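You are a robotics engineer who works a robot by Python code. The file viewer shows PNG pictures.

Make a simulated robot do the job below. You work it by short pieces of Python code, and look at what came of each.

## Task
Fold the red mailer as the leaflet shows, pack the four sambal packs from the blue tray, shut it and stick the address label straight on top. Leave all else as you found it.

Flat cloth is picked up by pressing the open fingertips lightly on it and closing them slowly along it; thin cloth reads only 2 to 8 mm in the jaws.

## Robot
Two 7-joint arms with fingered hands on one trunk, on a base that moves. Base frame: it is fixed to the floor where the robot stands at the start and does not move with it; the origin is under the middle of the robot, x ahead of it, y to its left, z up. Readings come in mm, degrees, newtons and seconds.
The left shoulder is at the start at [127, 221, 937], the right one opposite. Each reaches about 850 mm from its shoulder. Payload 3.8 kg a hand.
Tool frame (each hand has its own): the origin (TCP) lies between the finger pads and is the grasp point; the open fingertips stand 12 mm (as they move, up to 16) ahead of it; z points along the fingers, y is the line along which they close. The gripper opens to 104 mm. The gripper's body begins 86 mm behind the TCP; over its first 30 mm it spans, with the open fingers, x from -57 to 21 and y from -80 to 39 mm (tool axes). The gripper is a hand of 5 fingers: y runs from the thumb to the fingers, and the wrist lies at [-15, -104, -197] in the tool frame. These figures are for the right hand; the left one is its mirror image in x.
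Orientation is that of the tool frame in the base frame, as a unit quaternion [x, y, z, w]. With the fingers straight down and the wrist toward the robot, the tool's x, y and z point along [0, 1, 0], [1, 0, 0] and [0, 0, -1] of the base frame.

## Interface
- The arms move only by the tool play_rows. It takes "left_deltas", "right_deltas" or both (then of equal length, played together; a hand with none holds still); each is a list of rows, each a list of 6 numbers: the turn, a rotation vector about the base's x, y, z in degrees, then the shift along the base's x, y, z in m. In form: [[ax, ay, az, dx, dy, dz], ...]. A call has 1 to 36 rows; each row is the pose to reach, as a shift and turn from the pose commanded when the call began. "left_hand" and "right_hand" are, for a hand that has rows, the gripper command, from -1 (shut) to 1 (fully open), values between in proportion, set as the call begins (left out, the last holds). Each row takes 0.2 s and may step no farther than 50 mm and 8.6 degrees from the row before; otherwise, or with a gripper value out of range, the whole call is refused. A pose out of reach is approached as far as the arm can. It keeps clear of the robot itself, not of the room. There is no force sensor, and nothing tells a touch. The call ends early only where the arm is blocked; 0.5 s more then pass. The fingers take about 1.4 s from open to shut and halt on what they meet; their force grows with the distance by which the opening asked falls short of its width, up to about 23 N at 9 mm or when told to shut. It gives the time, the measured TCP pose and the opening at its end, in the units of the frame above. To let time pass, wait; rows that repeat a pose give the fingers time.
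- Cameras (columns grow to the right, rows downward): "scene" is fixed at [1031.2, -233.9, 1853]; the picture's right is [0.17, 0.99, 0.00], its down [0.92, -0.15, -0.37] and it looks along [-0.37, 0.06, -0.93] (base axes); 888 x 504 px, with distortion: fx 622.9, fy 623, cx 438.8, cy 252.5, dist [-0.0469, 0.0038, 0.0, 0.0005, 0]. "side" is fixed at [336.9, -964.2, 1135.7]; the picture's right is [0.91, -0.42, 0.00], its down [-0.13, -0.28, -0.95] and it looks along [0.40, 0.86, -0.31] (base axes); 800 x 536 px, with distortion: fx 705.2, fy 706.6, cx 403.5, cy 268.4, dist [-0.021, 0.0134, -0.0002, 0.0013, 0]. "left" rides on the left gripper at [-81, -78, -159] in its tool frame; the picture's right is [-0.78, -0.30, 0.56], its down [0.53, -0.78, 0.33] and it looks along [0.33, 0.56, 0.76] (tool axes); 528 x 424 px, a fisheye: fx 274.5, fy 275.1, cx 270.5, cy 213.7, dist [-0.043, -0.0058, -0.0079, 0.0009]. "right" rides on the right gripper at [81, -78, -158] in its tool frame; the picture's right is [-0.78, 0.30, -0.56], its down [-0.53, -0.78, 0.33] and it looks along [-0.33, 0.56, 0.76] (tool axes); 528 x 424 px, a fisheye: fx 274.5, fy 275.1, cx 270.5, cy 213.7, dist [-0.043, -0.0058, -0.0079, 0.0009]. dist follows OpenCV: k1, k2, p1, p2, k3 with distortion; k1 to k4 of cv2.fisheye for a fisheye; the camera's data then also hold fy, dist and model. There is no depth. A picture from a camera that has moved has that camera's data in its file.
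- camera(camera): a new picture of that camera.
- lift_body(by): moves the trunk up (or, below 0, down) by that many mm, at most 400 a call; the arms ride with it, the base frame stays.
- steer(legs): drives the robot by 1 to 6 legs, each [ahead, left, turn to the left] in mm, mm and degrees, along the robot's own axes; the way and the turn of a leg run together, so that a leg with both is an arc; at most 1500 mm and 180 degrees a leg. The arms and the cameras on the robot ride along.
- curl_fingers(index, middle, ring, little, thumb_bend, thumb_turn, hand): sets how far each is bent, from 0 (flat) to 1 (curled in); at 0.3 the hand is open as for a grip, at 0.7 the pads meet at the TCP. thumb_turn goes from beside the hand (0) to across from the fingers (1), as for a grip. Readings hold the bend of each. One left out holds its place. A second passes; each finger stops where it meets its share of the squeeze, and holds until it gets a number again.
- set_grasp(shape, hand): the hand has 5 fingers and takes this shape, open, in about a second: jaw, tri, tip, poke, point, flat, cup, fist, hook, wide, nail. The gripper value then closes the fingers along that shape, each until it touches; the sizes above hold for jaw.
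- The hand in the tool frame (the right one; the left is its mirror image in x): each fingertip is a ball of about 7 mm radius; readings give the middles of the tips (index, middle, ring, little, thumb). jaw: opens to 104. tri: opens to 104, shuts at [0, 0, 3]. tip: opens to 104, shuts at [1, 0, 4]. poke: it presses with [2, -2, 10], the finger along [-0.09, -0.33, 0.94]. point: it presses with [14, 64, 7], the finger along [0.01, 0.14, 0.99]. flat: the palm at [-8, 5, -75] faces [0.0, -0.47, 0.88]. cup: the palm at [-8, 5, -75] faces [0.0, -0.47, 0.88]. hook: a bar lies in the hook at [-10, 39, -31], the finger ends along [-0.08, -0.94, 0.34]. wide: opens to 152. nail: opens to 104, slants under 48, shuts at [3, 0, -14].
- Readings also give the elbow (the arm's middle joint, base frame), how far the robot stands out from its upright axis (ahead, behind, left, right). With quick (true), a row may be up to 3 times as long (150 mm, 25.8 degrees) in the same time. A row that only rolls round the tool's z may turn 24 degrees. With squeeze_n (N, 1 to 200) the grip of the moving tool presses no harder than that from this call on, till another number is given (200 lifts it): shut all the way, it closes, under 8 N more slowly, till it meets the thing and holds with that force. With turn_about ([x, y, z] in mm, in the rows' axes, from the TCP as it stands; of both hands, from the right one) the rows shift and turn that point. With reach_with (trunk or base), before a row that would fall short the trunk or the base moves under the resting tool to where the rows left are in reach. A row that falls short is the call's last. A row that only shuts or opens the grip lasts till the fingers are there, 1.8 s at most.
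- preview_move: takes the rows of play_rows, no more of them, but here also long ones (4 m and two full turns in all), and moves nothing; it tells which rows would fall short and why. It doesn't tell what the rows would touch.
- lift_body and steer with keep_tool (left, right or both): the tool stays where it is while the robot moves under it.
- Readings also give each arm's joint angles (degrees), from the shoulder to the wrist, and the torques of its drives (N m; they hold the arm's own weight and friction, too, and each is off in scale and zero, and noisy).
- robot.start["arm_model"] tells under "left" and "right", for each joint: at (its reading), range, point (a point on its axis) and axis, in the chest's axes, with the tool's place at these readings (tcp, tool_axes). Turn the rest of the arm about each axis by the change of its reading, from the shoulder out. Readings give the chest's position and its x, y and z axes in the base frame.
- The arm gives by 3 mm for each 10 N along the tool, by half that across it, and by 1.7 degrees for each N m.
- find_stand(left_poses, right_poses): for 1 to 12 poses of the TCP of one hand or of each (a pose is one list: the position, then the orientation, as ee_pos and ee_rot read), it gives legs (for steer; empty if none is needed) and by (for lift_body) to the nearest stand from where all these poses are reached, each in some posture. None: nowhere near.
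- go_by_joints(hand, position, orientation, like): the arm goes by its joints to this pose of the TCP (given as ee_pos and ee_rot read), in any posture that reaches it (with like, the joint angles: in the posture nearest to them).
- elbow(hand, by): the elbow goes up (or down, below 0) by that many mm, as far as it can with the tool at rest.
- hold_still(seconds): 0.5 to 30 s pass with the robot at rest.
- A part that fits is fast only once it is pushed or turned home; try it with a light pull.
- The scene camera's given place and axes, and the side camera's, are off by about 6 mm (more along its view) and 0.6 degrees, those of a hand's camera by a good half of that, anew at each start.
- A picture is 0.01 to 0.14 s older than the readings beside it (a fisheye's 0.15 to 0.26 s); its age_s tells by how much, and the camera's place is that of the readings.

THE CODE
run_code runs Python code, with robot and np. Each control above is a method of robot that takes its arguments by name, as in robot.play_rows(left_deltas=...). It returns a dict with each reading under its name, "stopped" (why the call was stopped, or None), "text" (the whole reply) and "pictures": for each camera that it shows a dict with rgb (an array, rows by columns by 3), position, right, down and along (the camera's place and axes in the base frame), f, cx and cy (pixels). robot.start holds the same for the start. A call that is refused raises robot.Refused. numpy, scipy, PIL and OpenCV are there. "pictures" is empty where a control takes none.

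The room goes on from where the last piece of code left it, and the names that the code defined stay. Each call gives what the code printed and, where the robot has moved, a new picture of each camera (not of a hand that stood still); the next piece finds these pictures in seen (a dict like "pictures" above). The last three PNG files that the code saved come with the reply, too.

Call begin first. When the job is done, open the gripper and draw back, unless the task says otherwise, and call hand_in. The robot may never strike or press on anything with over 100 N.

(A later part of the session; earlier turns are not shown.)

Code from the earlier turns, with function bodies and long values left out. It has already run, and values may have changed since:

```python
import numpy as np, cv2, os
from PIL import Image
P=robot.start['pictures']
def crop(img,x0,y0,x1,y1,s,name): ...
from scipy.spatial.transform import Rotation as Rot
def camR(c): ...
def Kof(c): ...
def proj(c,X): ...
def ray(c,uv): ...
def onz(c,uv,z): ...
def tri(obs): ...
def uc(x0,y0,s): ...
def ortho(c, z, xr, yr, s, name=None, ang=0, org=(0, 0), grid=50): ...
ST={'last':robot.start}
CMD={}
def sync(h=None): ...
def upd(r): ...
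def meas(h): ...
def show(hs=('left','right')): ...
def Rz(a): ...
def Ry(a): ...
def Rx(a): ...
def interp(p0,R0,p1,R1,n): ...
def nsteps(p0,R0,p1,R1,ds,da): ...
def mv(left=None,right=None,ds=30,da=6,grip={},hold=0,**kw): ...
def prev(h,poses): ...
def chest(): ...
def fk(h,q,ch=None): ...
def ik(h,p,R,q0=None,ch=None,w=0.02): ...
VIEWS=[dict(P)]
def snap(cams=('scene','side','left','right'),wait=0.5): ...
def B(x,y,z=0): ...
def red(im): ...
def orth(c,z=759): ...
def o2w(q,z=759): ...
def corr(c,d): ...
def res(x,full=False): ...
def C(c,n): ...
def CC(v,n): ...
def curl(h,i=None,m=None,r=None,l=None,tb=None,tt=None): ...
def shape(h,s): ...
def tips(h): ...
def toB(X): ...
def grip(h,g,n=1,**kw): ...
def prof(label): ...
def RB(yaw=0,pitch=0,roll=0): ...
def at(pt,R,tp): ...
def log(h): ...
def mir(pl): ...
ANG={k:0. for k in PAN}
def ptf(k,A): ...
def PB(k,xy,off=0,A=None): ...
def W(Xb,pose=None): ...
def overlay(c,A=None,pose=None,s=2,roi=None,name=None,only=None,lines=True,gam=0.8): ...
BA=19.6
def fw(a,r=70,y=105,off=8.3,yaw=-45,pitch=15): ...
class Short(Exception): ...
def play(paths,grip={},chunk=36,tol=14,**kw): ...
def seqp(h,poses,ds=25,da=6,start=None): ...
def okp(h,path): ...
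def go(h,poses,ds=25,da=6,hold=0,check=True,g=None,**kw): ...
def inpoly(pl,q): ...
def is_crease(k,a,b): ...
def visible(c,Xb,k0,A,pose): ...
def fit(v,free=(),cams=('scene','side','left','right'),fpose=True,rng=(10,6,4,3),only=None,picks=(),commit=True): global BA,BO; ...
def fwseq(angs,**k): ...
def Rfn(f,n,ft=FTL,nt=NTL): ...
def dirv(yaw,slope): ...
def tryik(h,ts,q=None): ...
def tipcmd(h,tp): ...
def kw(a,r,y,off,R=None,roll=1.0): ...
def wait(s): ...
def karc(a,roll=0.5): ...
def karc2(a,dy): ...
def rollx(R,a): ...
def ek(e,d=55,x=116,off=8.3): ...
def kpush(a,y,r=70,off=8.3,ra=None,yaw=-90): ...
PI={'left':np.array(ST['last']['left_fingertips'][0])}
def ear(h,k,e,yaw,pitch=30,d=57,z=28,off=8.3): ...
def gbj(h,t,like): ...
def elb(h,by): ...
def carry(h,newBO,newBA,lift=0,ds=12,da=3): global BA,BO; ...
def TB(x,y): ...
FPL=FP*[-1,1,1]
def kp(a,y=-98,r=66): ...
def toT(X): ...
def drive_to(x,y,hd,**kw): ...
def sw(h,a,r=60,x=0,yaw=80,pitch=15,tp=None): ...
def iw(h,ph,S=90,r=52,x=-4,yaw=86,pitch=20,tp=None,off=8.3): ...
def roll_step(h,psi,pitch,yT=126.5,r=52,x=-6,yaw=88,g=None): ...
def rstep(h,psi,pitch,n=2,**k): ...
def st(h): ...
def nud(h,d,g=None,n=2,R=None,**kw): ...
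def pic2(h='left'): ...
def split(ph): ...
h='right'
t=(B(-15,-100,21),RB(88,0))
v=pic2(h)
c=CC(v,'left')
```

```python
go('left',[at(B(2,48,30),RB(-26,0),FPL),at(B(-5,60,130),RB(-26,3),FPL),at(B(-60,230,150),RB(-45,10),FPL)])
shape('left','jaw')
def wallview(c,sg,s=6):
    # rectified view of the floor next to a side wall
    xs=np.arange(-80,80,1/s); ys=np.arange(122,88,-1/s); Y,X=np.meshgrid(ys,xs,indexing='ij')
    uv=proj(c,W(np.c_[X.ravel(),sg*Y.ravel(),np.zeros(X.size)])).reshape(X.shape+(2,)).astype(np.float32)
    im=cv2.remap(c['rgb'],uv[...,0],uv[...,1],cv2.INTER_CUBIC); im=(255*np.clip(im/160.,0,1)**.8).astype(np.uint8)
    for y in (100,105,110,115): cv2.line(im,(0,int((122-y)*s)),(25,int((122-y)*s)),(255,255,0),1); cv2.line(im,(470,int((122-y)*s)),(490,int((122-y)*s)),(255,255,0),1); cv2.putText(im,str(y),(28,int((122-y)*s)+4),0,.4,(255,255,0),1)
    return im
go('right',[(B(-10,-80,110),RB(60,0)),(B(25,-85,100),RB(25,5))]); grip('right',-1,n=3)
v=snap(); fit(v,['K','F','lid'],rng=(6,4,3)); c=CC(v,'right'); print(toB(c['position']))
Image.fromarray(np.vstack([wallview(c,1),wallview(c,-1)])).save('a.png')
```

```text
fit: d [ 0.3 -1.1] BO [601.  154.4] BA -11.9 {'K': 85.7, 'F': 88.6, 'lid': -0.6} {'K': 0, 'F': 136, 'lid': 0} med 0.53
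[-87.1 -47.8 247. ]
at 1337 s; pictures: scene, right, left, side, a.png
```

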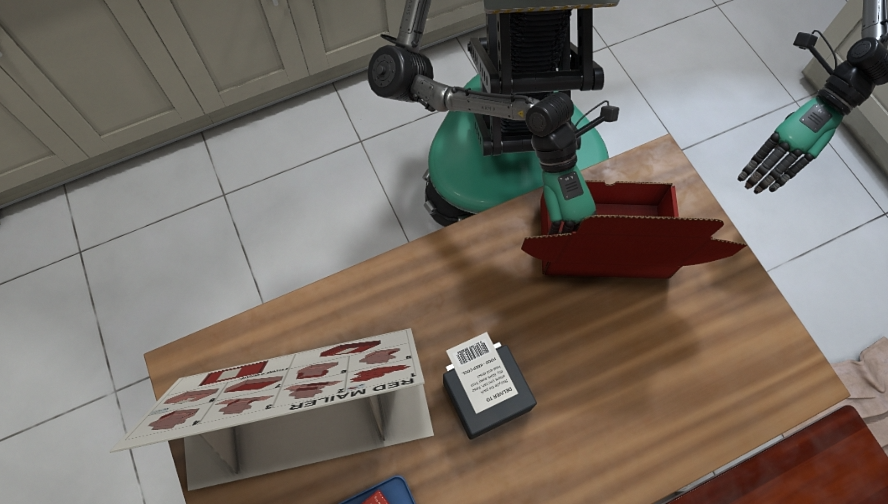

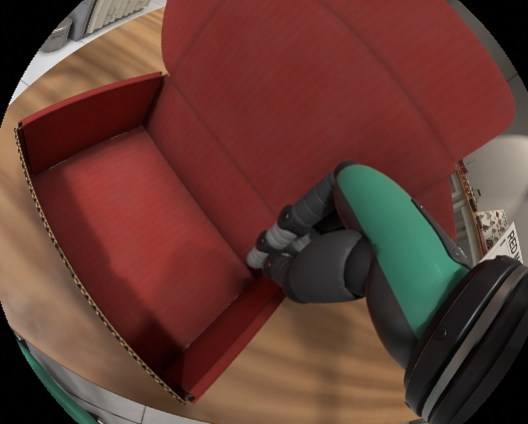

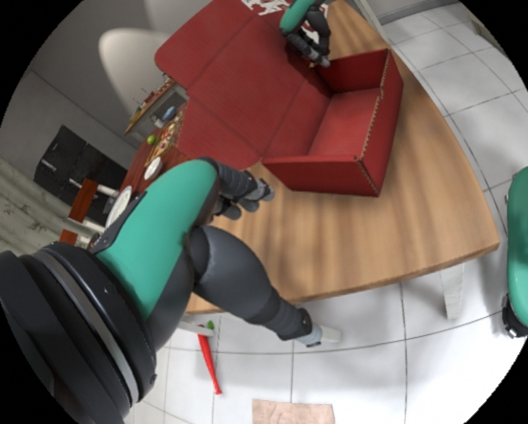

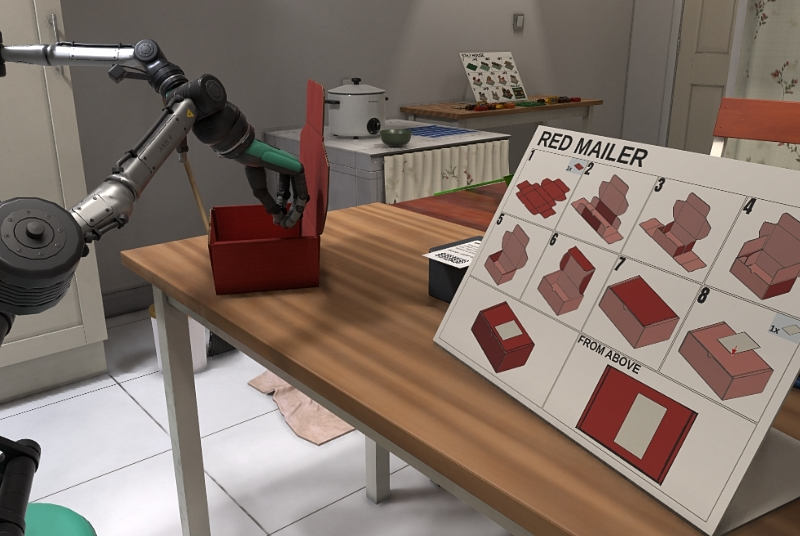

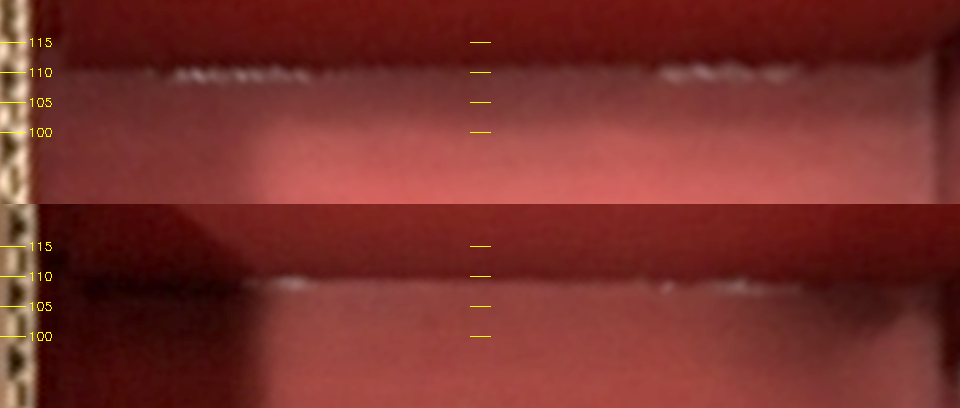

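```python
go('right',[(B(-30,-85,130),RB(15,10)),(B(-30,-60,320),RB(0,20))]); grip('right',-0.1)
grip('left',-0.1)
go('left',[(B(-35,125,125),RB(-85,0)),(B(-32,115,45),RB(-88,0))],ds=20); grip('left',-1,n=4); nud('left',[0,0,-7])
v=snap(); fit(v,['K','F','lid','T','dL','dR'],rng=(6,4,3))
def tk(T,lid,r=47,y=-35,dp=0,K=None):
    K=ANG['K'] if K is None else K
    return at(W(PB('T',(304+r,y),0,{'T':T,'lid':lid,'K':K})),RB(0,K+lid+T-90+dp),[0,0,3])
tryik('right',[tk(0,0,r=100,dp=12),tk(0,0,dp=12),tk(20,-3,dp=15),tk(60,-15),tk(102,-25)])
```

```text
w 2.5 tips [109.4  39.3 111.   40.1 112.7  43.4 128.9  40.4] err [-0.6  0.9  5.1]
fit: d [4.2 5.5] BO [606.3 158.9] BA -9.0 {'K': 88.8, 'F': 89.7, 'lid': -5.2, 'T': -2.8, 'dL': -0.7, 'dR': 2.1} {'K': 0, 'F': 101, 'lid': 0, 'T': 111, 'dL': 54, 'dR': 24} med 0.84
[ 95.   8. -54.  78.  31. -98.  52.] e0.0 elb [-186. -300.  333.] wr [-57. -50. 503.] d518
[ 89.  10. -57.  83.  29. -95.  55.] e0.0 elb [-189. -313.  301.] wr [-58. -50. 450.] d504
[ 83.  17. -64. 100.  10. -90.  66.] e0.0 elb [-198. -347.  272.] wr [-116.  -50.  390.] d446
[ 80.  20. -71. 102.  -6. -84.  74.] e0.0 elb [-206. -361.  253.] wr [-127.  -50.  327.] d435
[ 76.  20. -91.  92. -48. -82. 102.] e0.0 elb [-215. -360.  228.] wr [-121.  -50.  170.] d473
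at 1350 s; pictures: scene, right, left, side
```

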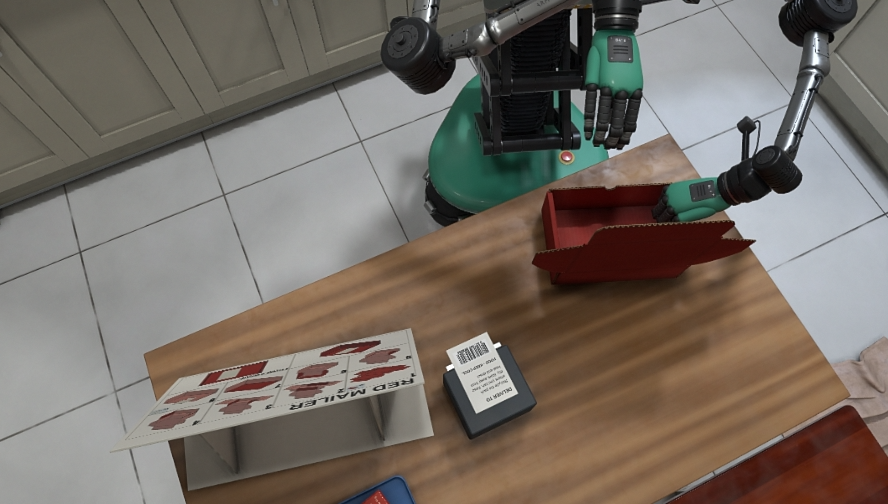

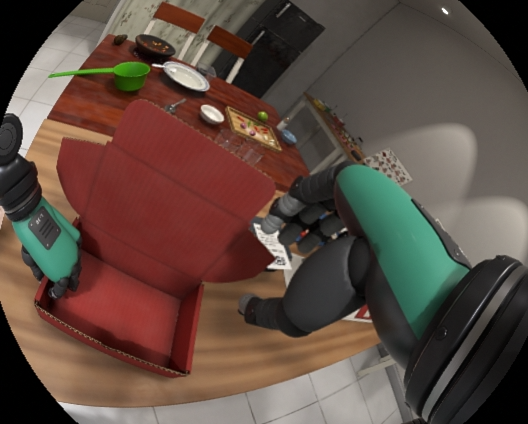

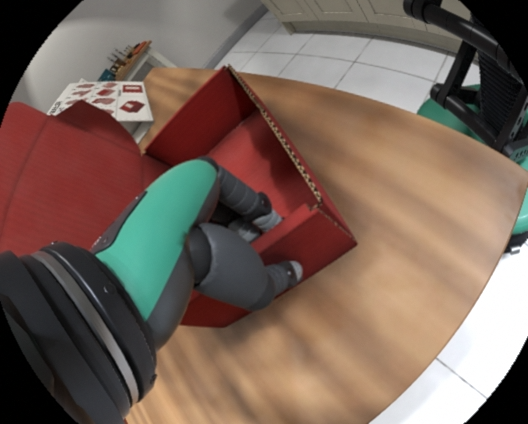

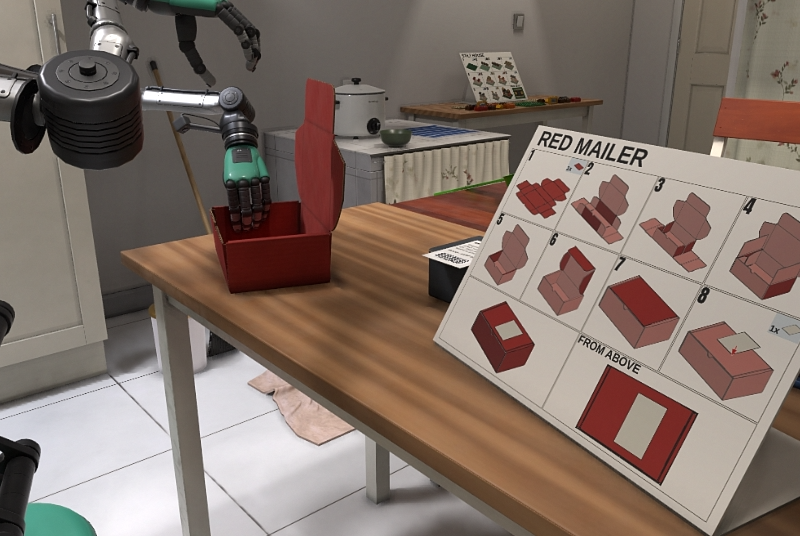

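```python
ANG.update(K=86,F=88.5,lid=-.6,T=0,dL=2,dR=0)
fit(v,[],rng=(16,12,8,5)); fit(v,['K','F','lid','T','dL','dR'],rng=(6,4,3))
Image.fromarray(np.hstack([overlay(CC(v,'right'),s=2,roi=(0,70,300,400)),overlay(CC(v,'side'),s=2.75,roi=(170,60,400,300))])).save('a.png')
```

```text
fit: d [5.3 2.7] BO [611.9 160.8] BA -6.2 {} {} med 0.81
fit: d [-0.3  0.5] BO [611.6 161.3] BA -6.2 {'K': 86.3, 'F': 88.5, 'lid': -1.0, 'T': -1.8, 'dL': 0.3, 'dR': -0.6} {'K': 0, 'F': 148, 'lid': 0, 'T': 160, 'dL': 84, 'dR': 129} med 0.53
at 1350 s; pictures: a.png
```

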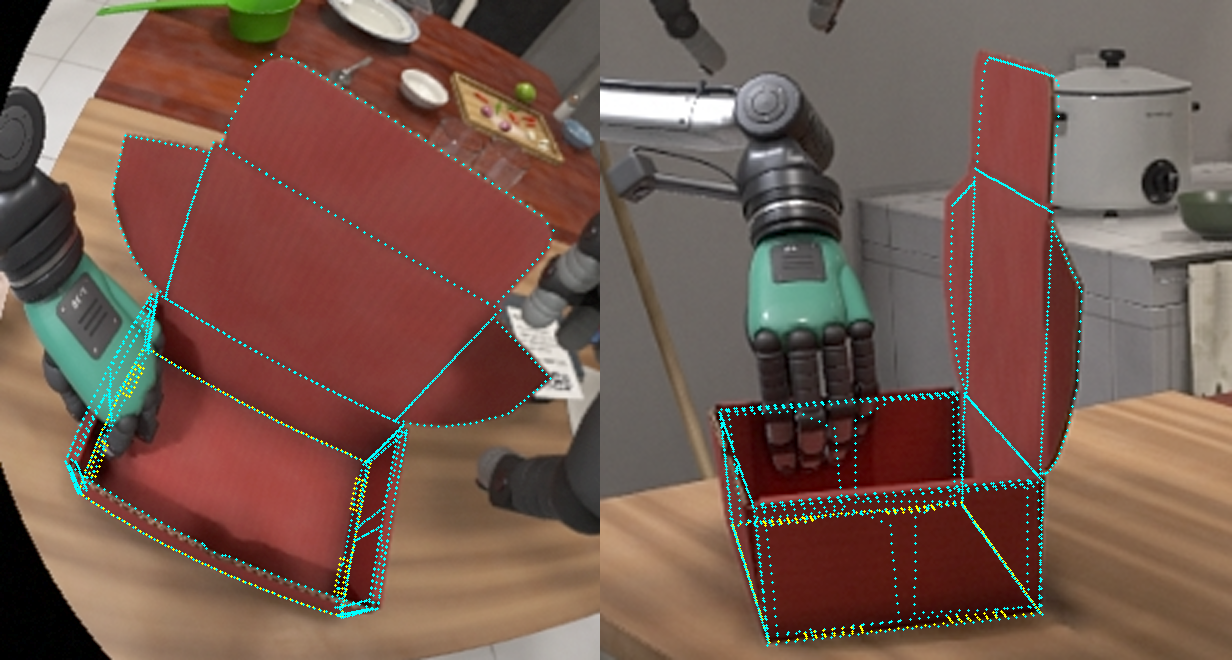

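```python
L0=ANG['lid']
t=tk(0,L0,r=100,dp=14)
go('right',[(t[0]+Rz(BA).apply([-70,0,10]),t[1]),t,tk(0,L0,dp=12)],ds=20); grip('right',-1,n=4); st('right')
go('right',[tk(8,0,dp=14),tk(16,0,dp=14),tk(28,-3,dp=12),tk(40,-7,dp=10),tk(52,-11,dp=8)],ds=5,da=3,hold=1); st('right'); st('left')
v=snap(); ANG.update(T=50,lid=-10); fit(v,['K','lid','T'],rng=(16,10,6,4,3))
overlay(CC(v,'side'),s=2.75,roi=(150,40,420,300),name='a.png')
```

```text
w 0.0 tips [-27.3 273.2 -46.8 271.9 -61.7 276.4 -34.6 272.3] err [-0.1  0.4 -0.3]
w 0.0 tips [-29.1 267.5 -48.5 266.4 -63.2 269.7 -37.  259.8] err [-1.1 -1.2  5. ]
w 2.8 tips [105.1  37.9 104.3  39.4 103.4  41.8 123.4  40.2] err [-1.6  1.6  3.9]
fit: d [ 0.8 -2.5] BO [612.2 158.7] BA -6.6 {'K': 84.4, 'lid': -5.6, 'T': 43.6} {'K': 0, 'lid': 0, 'T': 136} med 0.54
at 1359 s; pictures: scene, right, side, a.png
```

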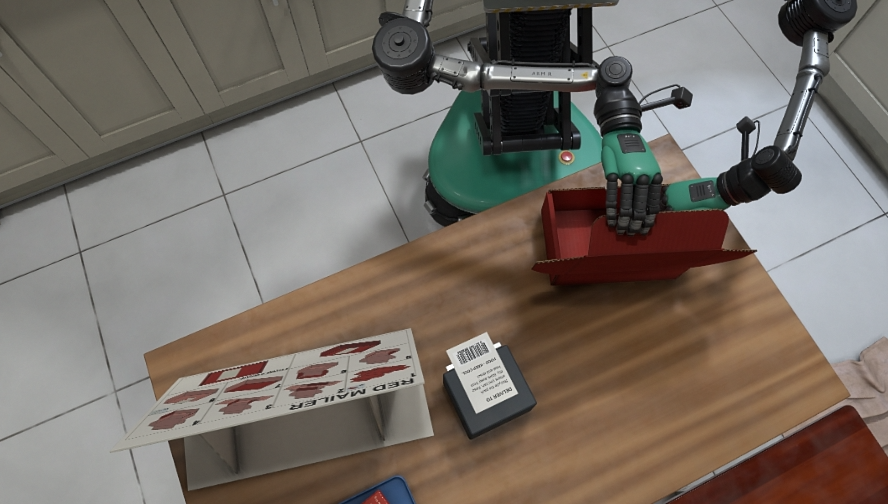

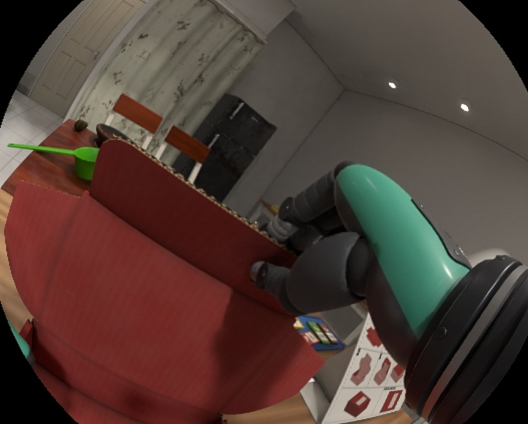

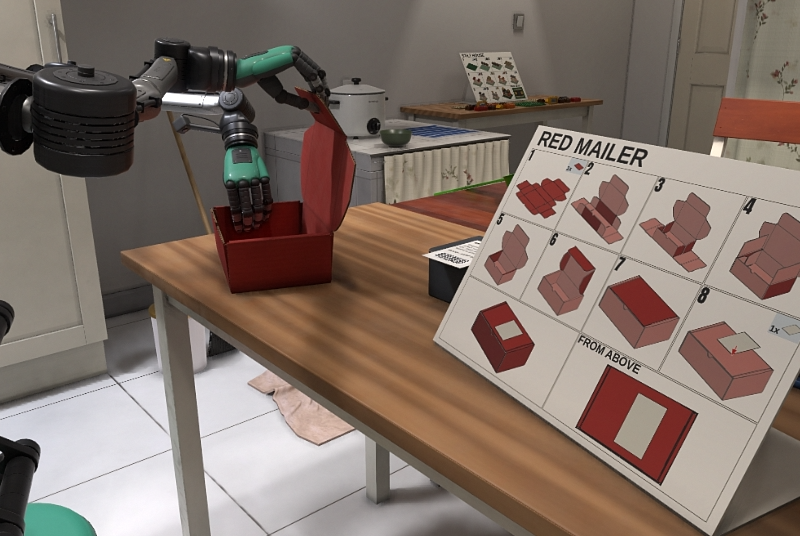

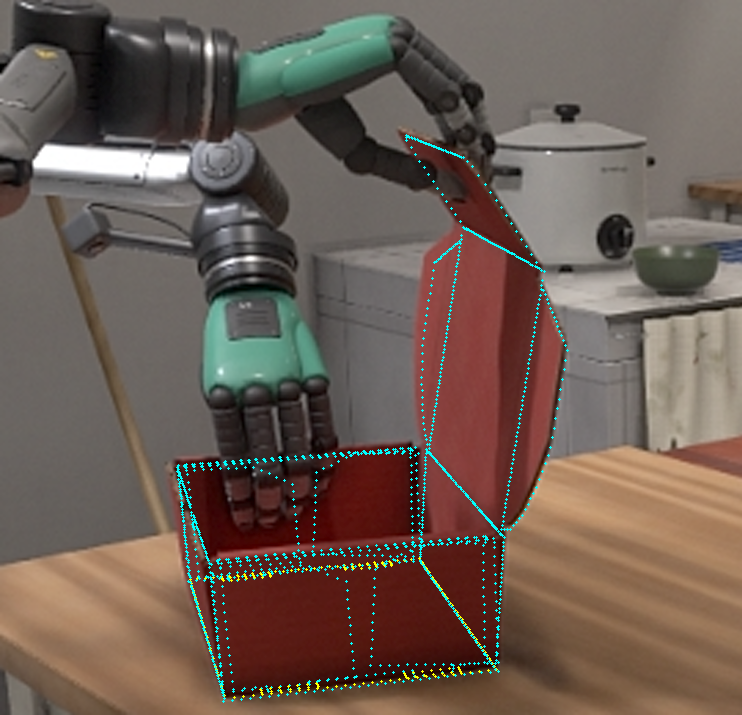

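```python
go('right',[tk(T,l,dp=dp,K=84) for T,l,dp in ((62,-12,6),(74,-16,3),(86,-21,0),(97,-26,-3),(106,-30,-6))],ds=5,da=3,hold=1); st('right'); st('left')
v1=snap(); ANG.update(T=100,lid=-26); fit(v1,['K','lid','T'],rng=(16,10,6,4,3))
wait(2)
go('right',[tk(T,l,dp=dp,K=85) for T,l,dp in ((92,-22,-3),(78,-14,0))],ds=5,da=3,hold=1,check=False)
grip('right',-.1,n=3)
p,R=CMD['right']; go('right',[(p-R.apply([0,0,70]),R)])
v=snap(); ANG.update(T=72,lid=-10); fit(v,['K','lid','T'],rng=(16,10,6,4,3))
Image.fromarray(np.hstack([overlay(CC(u,'side'),s=2.5,roi=(150,40,420,300)) for u in (v1,v)])).save('a.png')
```

```text
w 0.0 tips [-27.1 220.4 -40.9 220.  -62.5 222.9 -33.4 211. ] err [ 0.2 -0.3  3.1]
w 2.8 tips [107.4  37.8 106.7  39.3 105.8  41.6 125.6  40.1] err [-1.5  1.6  3.8]
fit: d [ 1.2 -0.9] BO [613.3 157.7] BA -6.3 {'K': 85.5, 'lid': -30.4, 'T': 104.5} {'K': 0, 'lid': 0, 'T': 119} med 0.70
fit: d [0.6 0.6] BO [614.  158.2] BA -6.2 {'K': 85.1, 'lid': -14.1, 'T': 76.4} {'K': 0, 'lid': 0, 'T': 140} med 0.61
at 1371 s; pictures: scene, right, side, a.png
```

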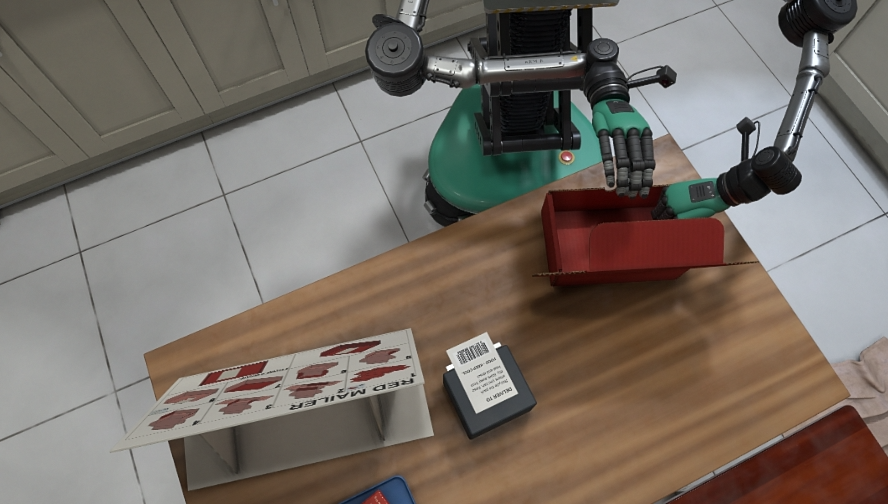

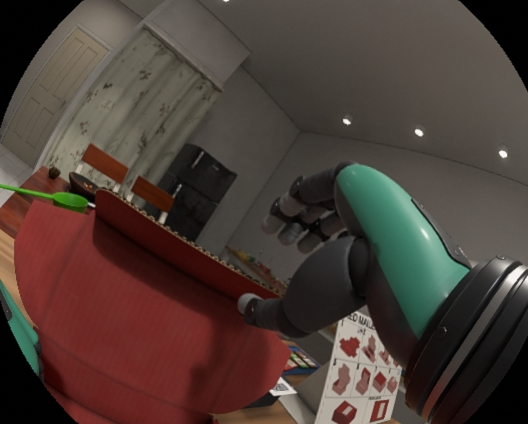

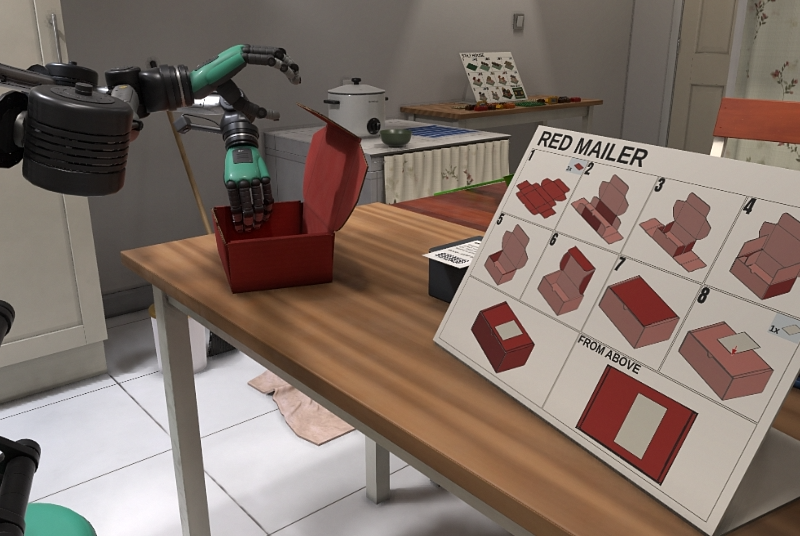

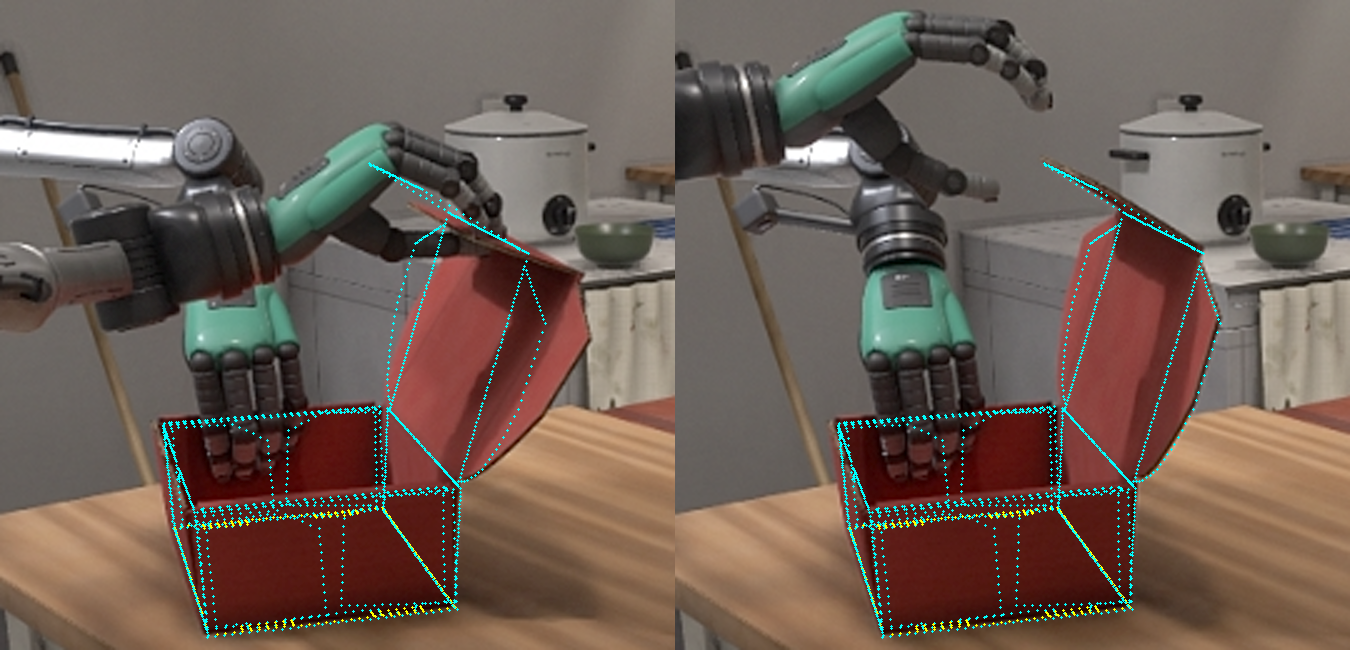

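```python
go('right',[(B(-40,-150,270),RB(25,45)),(B(-20,-280,220),RB(55,45))]); shape('right','point')
nud('left',[0,0,4]); grip('left',-.2,n=3); go('left',[(CMD['left'][0]+[0,0,85],CMD['left'][1]),(B(-40,130,150),RB(-50,3))])
curl('left',.45,.45,.45,.45,0,0); wait(1); curl('left',.45,.45,.45,.45,0,0)
go('left',[at(B(-5,20,130),RB(-20,0),FPL),at(B(0,15,22),RB(-20,0),FPL)]); go('left',[at(B(0,15,-6),RB(-20,0),FPL)],ds=7,hold=1); log('left')
v=snap(); fit(v,[],rng=(12,8,5)); fit(v,['K','F','lid','T','dL','dR'],rng=(6,4,3))
PI['right']=np.array(ST['last']['right_fingertips'][0])
K0,L0=ANG['K'],ANG['lid']
def du(h,th,yaw,pitch=55,d=48,x=225,load=1.):
    sg=1 if h=='left' else -1; k='dL' if sg>0 else 'dR'
    f=np.cos(np.radians(th))*np.clip(th/30,0,1)*load
    return at(W(PB(k,(x,sg*(107+d)),-8.3,{k:th,'lid':L0+20*f,'K':K0+6*max(f,0)})),RB(-sg*yaw,pitch),PI[h])
tryik('right',[du('right',-15,88),du('right',30,82),du('right',70,72),du('right',115,65)]); show()
```

```text
w 2.3 tips [107.3  39.  107.4  39.8 106.8  42.8 126.6  41.2] err [-1.6  1.   1. ]
cmd [-40.7  18.6  -2.2] err [ 1.2  0.2 10.6] tipz [ 5.8  6.1  9.3 23.1 94.4] ft [  -6.1   37.9    4.1   11.    37.9    3.9 -108.3  -43.7  -88.2] tq [ 2.2  0.1  0.8 -0.9  0.5 -0.3 -0.1]
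fit: d [2.7 1. ] BO [616.8 158.9] BA -4.9 {} {} med 0.94
fit: d [ 2.7 -0.9] BO [619.4 157.8] BA -4.7 {'K': 87.6, 'F': 86.4, 'lid': -17.1, 'T': 78.2, 'dL': 4.3, 'dR': 1.0} {'K': 0, 'F': 105, 'lid': 0, 'T': 137, 'dL': 89, 'dR': 82} med 0.62
[  76.   14.  -21.   11.  114.  -84. -107.] e55.1 elb [-245. -327.  251.] wr [  59. -394.  143.] d623
[  69.   17.  -19.   19.  117.  -92. -103.] e0.0 elb [-261. -343.  222.] wr [  46. -411.  122.] d621
[ 47.  22. -14.  59. 117. -72. -88.] e0.0 elb [-332. -371.  143.] wr [  -3. -385.  130.] d569
[ 44.  19. -15.  66. 113. -60. -84.] e0.0 elb [-339. -358.  130.] wr [ -11. -339.  137.] d551
left p [577.6 182.  771.6] err [ 2.1  0.8 11.3] rerr [-0.8 -2.2 -0.1] w 147.6 q [ 76.  45. -86. 109.  38. -57.  55.] elb [ 348.  537. 1015.]
right p [ 561.7 -118.9  981.9] err [-2.  -0.9 -0.6] rerr [ 0.2 -0.1  0. ] w 0.0 q [ 20.  55.   2. 107. 117. -48. -54.] elb [ 122. -310.  947.]
at 1391 s; pictures: scene, right, left, side
```

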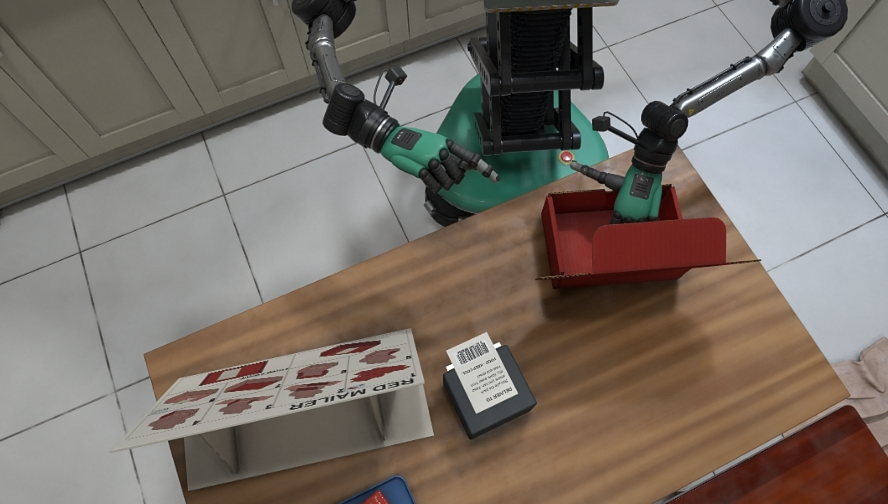

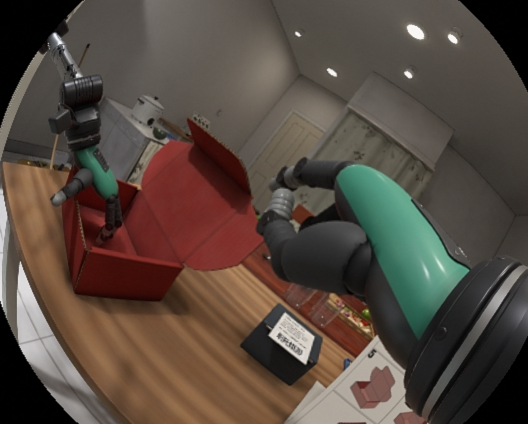

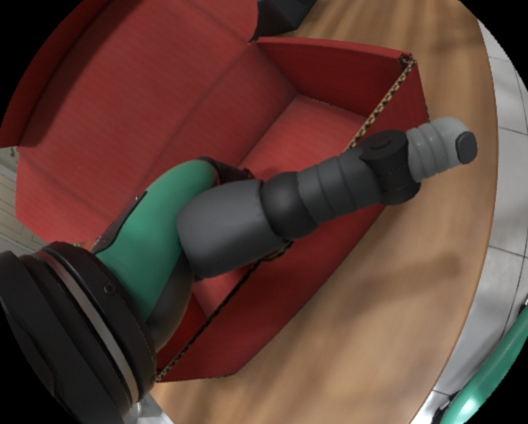

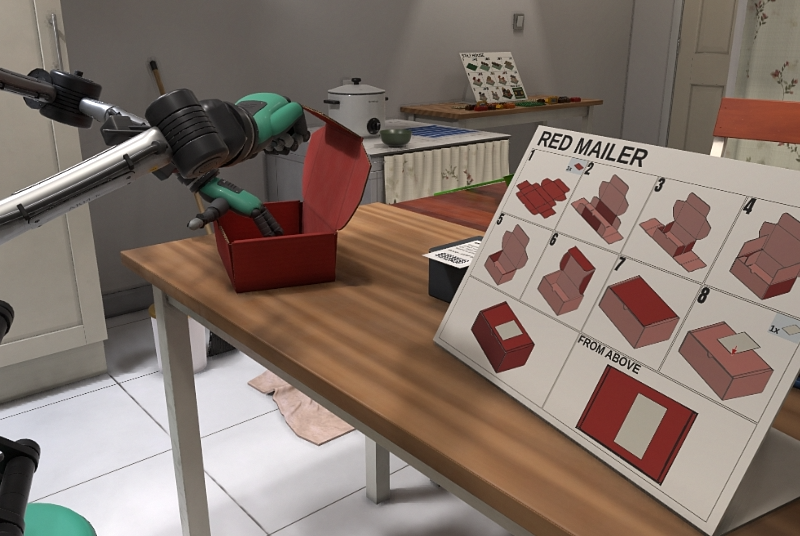

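```python
c0_=C(VIEWS[1]['scene'],'scene'); print('wheel',onz(c0_,[(404,205),(404,230),(377,205),(470,210)],130))
cs_=C(P['side'],'side'); cl_=C(VIEWS[3]['left'],'left')
print('leg',tri([(cs_,(176,400)),(CC(v,'right'),(8,240))]), toT(onz(CC(v,'side'),[(172,310)],700)))
go('left',[at(B(0,15,25),RB(-20,0),FPL)])
r=upd(robot.lift_body(by=-60,keep_tool='both')); wait(.5)
r=upd(robot.steer(legs=[[35,-20,0]],keep_tool='both')); wait(.6); sync(); show()
tryik('right',[du('right',-20,82),du('right',30,80),du('right',70,72),du('right',115,65)])
```

```text
wheel [[ 145.9 -202.8  130. ]
 [ 230.2 -214.7  130. ]
 [ 132.2 -285.4  130. ]
 [ 196.3   -4.4  130. ]]
leg (array([486.2, 698.2, 265.3]), [array([ 1.3, -0.2]), array([-0.6, -0.2])]) [[-134.3  127.4  -62.5]]
left p [581.5 181.7 793.2] err [0. 0. 0.] rerr [0. 0. 0.] w 145.8 q [ 86.  54. -79. 127.  48. -71.  56.] elb [387. 550. 981.]
right p [ 564.9 -117.7  981.2] err [0. 0. 0.] rerr [0. 0. 0.] w 0.0 q [ 13.  62.  18. 123. 117. -46. -40.] elb [ 146. -352.  907.]
[ 70.  15. -10.  36. 109. -89. -89.] e0.1 elb [-205. -360.  136.] wr [ 119. -408.  111.] d608
[ 47.  21.  -4.  75. 110. -82. -74.] e0.0 elb [-286. -390.   58.] wr [  37. -411.  122.] d528
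[ 39.  20.  -3.  89. 105. -70. -68.] e0.0 elb [-318. -386.   36.] wr [  -3. -385.  130.] d483
[ 38.  17.  -6.  94.  97. -60. -63.] e0.0 elb [-320. -369.   28.] wr [ -11. -339.  137.] d467
at 1396 s; pictures: scene, left, side
```

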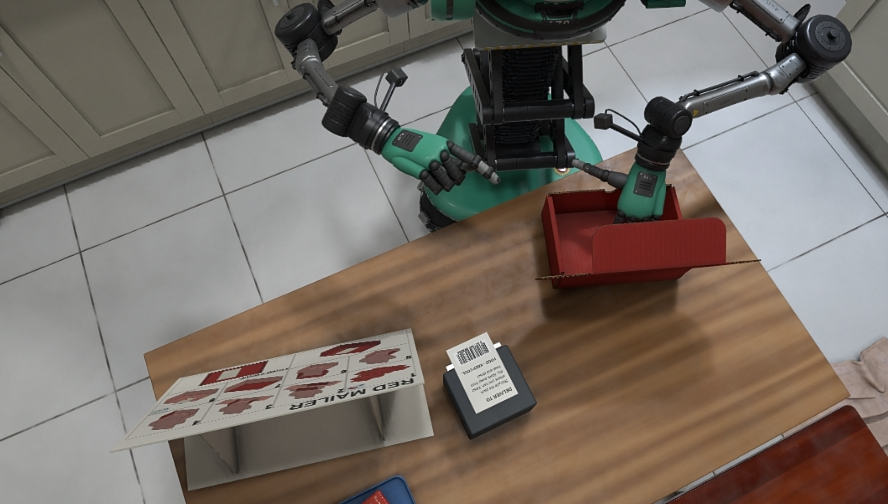

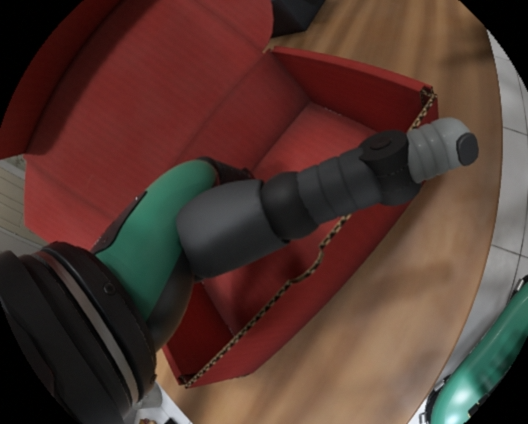

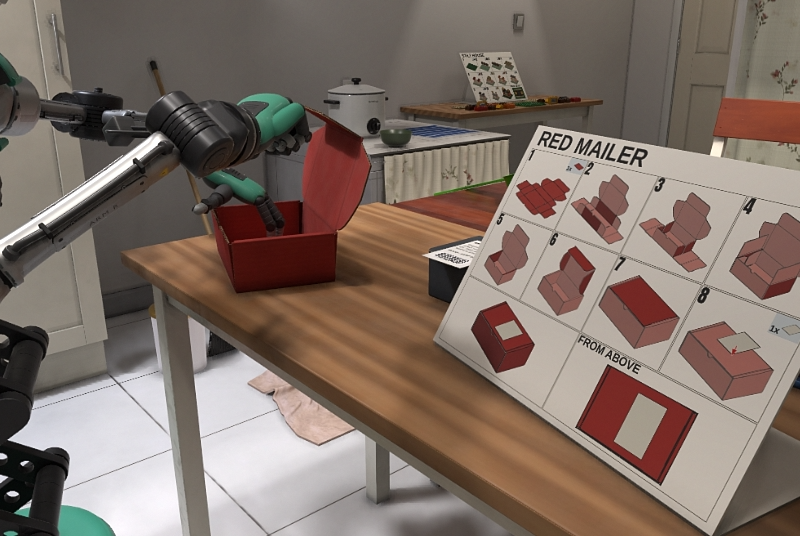

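```python
go('left',[at(B(0,15,-4),RB(-20,-3),FPL)],ds=7,hold=1); log('left')
t=du('right',-22,80,pitch=40); print(toB(t[0]+t[1].apply([-15,-104,-197])))
go('right',[at(B(40,-215,160),RB(72,40),PI['right']),(t[0]+Rz(BA).apply([0,-48,5]),t[1]),t],ds=20); show('right')
go('right',[du('right',th,80-max(0,th-30)/6,pitch=40) for th in (0,10,20,30,40,50,60)],ds=8,hold=1); st('right')
v=snap(); ANG.update(dR=52,lid=L0+12,K=K0+3); fit(v,['K','lid','dR'],rng=(16,12,8,6,4,3))
Image.fromarray(np.hstack([overlay(CC(v,'side'),s=2.2,roi=(150,40,420,300)),overlay(CC(v,'scene'),s=2.6,roi=(500,120,780,340))])).save('a.png')
```

```text
cmd [-40.5  18.6   1.9] err [-0.2 -0.4 11.6] tipz [  9.4   8.9  12.1  25.8 102.8] ft [  -6.3   39.2    3.3   11.1   39.1    3.9 -107.   -45.1  -89. ] tq [ 1.9  0.8  0.1 -1.   0.6 -0.2 -0.1]
[ 112.4 -403.3  178.3]
right p [735.7 -49.8 858.8] err [-0.5  0.2  2.1] rerr [-0.1 -0.1 -0.4] w 0.0 q [ 72.  26. -28.  52. 113. -79. -78.] elb [ 373. -226.  910.]
w 96.0 tips [-140.9  150.2 -232.4  149.1 -243.4  152.1 -179.8  149.9] err [-0.2 -1.7 -0.4]
fit: d [-0.5  0.8] BO [619.  158.6] BA -5.1 {'K': 93.1, 'lid': 8.8, 'dR': 20.8} {'K': 0, 'lid': 0, 'dR': 59} med 0.56
at 1406 s; pictures: scene, right, left, side, a.png
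```

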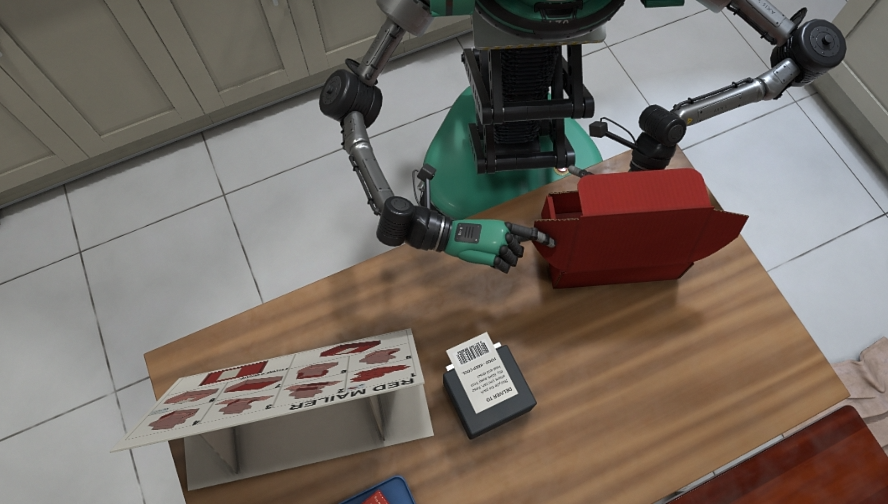

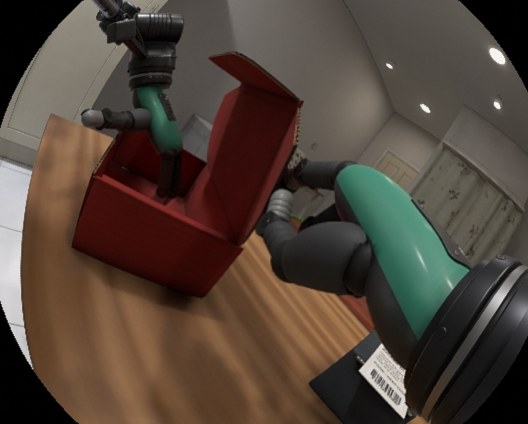

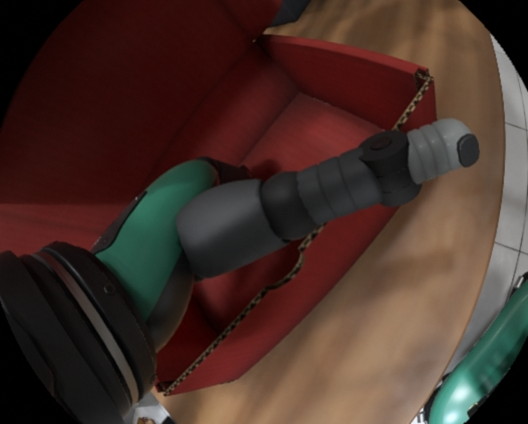

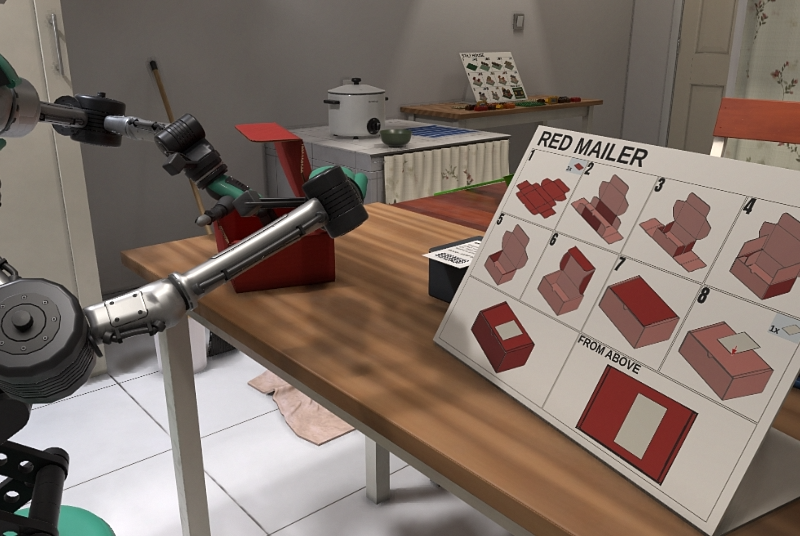

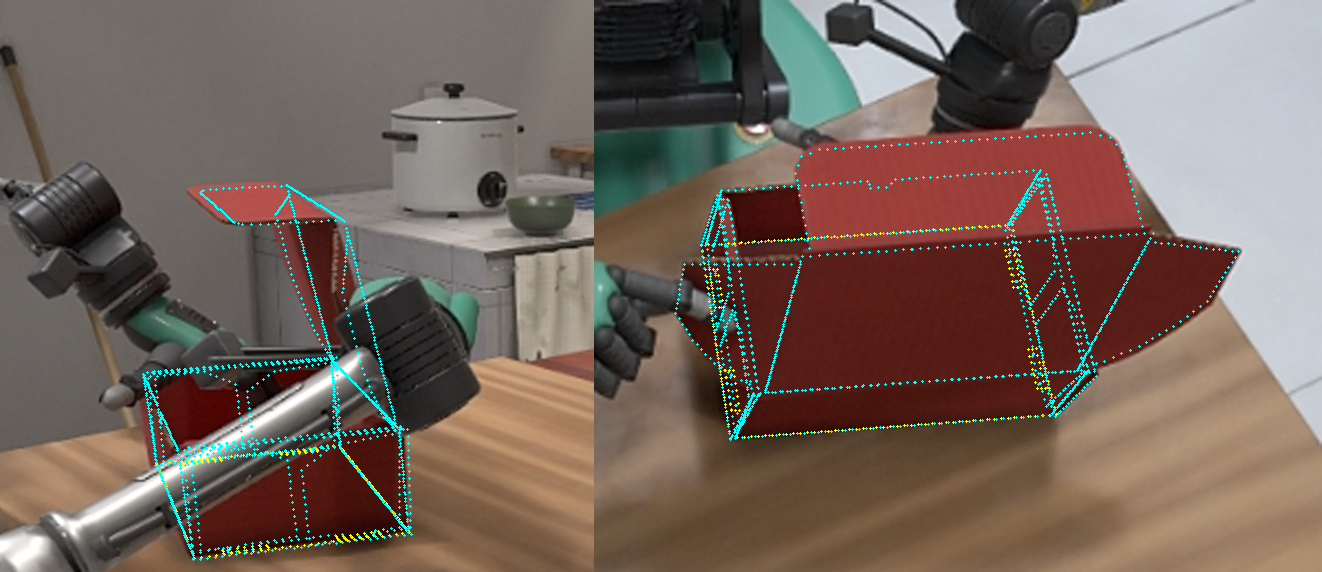

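```python
go('right',[du('right',th,80,pitch=40) for th in (40,20,0,-18)],ds=12)
p,R=CMD['right']; go('right',[(p+Rz(BA).apply([-10,-55,10]),R),at(B(50,-250,170),RB(72,45),PI['right'])])
shape('right','jaw'); grip('right',-.1)
v=snap(); ANG.update(dR=5,lid=-8,K=87,T=76); fit(v,['K','lid','dR','T'],rng=(16,12,8,6,4,3))
def dp(h,th,lag=0,d=49,x=245,A=None):
    sg=1 if h=='left' else -1; k='dL' if sg>0 else 'dR'
    A=dict(A or {}); Rm,_=ptf(k,{**ANG,**A,k:th-lag})
    z=Rm@[0,-sg,0]; y=Rm@[0,0,-1]; R=Rz(BA)*Rot.from_matrix(np.c_[np.cross(y,z),y,z])
    return at(W(PB(k,(x,sg*(107+d)),0,{**A,k:th})),R,[0,0,3])
tryik('right',[dp('right',5,d=100),dp('right',5),dp('right',45,5),dp('right',85,20),dp('right',115,35)])
```

```text
fit: d [0.5 2. ] BO [619.6 160.6] BA -4.9 {'K': 91.9, 'lid': 1.3, 'dR': 4.7, 'T': 74.1} {'K': 0, 'lid': 0, 'dR': 79, 'T': 153} med 0.64
[ 44.  61. -37. 104. 156. -18.  -4.] e0.0 elb [-358. -538.  148.] wr [ -60. -397.  145.] d428
[ 52.  57. -46. 106. 153. -11.  -1.] e0.0 elb [-333. -525.  145.] wr [ -56. -346.  145.] d422
[ 39.  50. -47. 130. 147.  48. -13.] e0.0 elb [-354. -499.   94.] wr [-173. -228.  138.] d319
[ 38.  23. -56. 124. 126.  80. -23.] e0.0 elb [-331. -384.   26.] wr [-204. -101.  136.] d343
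[ 42.   7. -60. 110. 114.  95. -24.] e0.0 elb [-310. -302.   20.] wr [-190.  -18.  137.] d404
at 1414 s; pictures: scene, right, side
```

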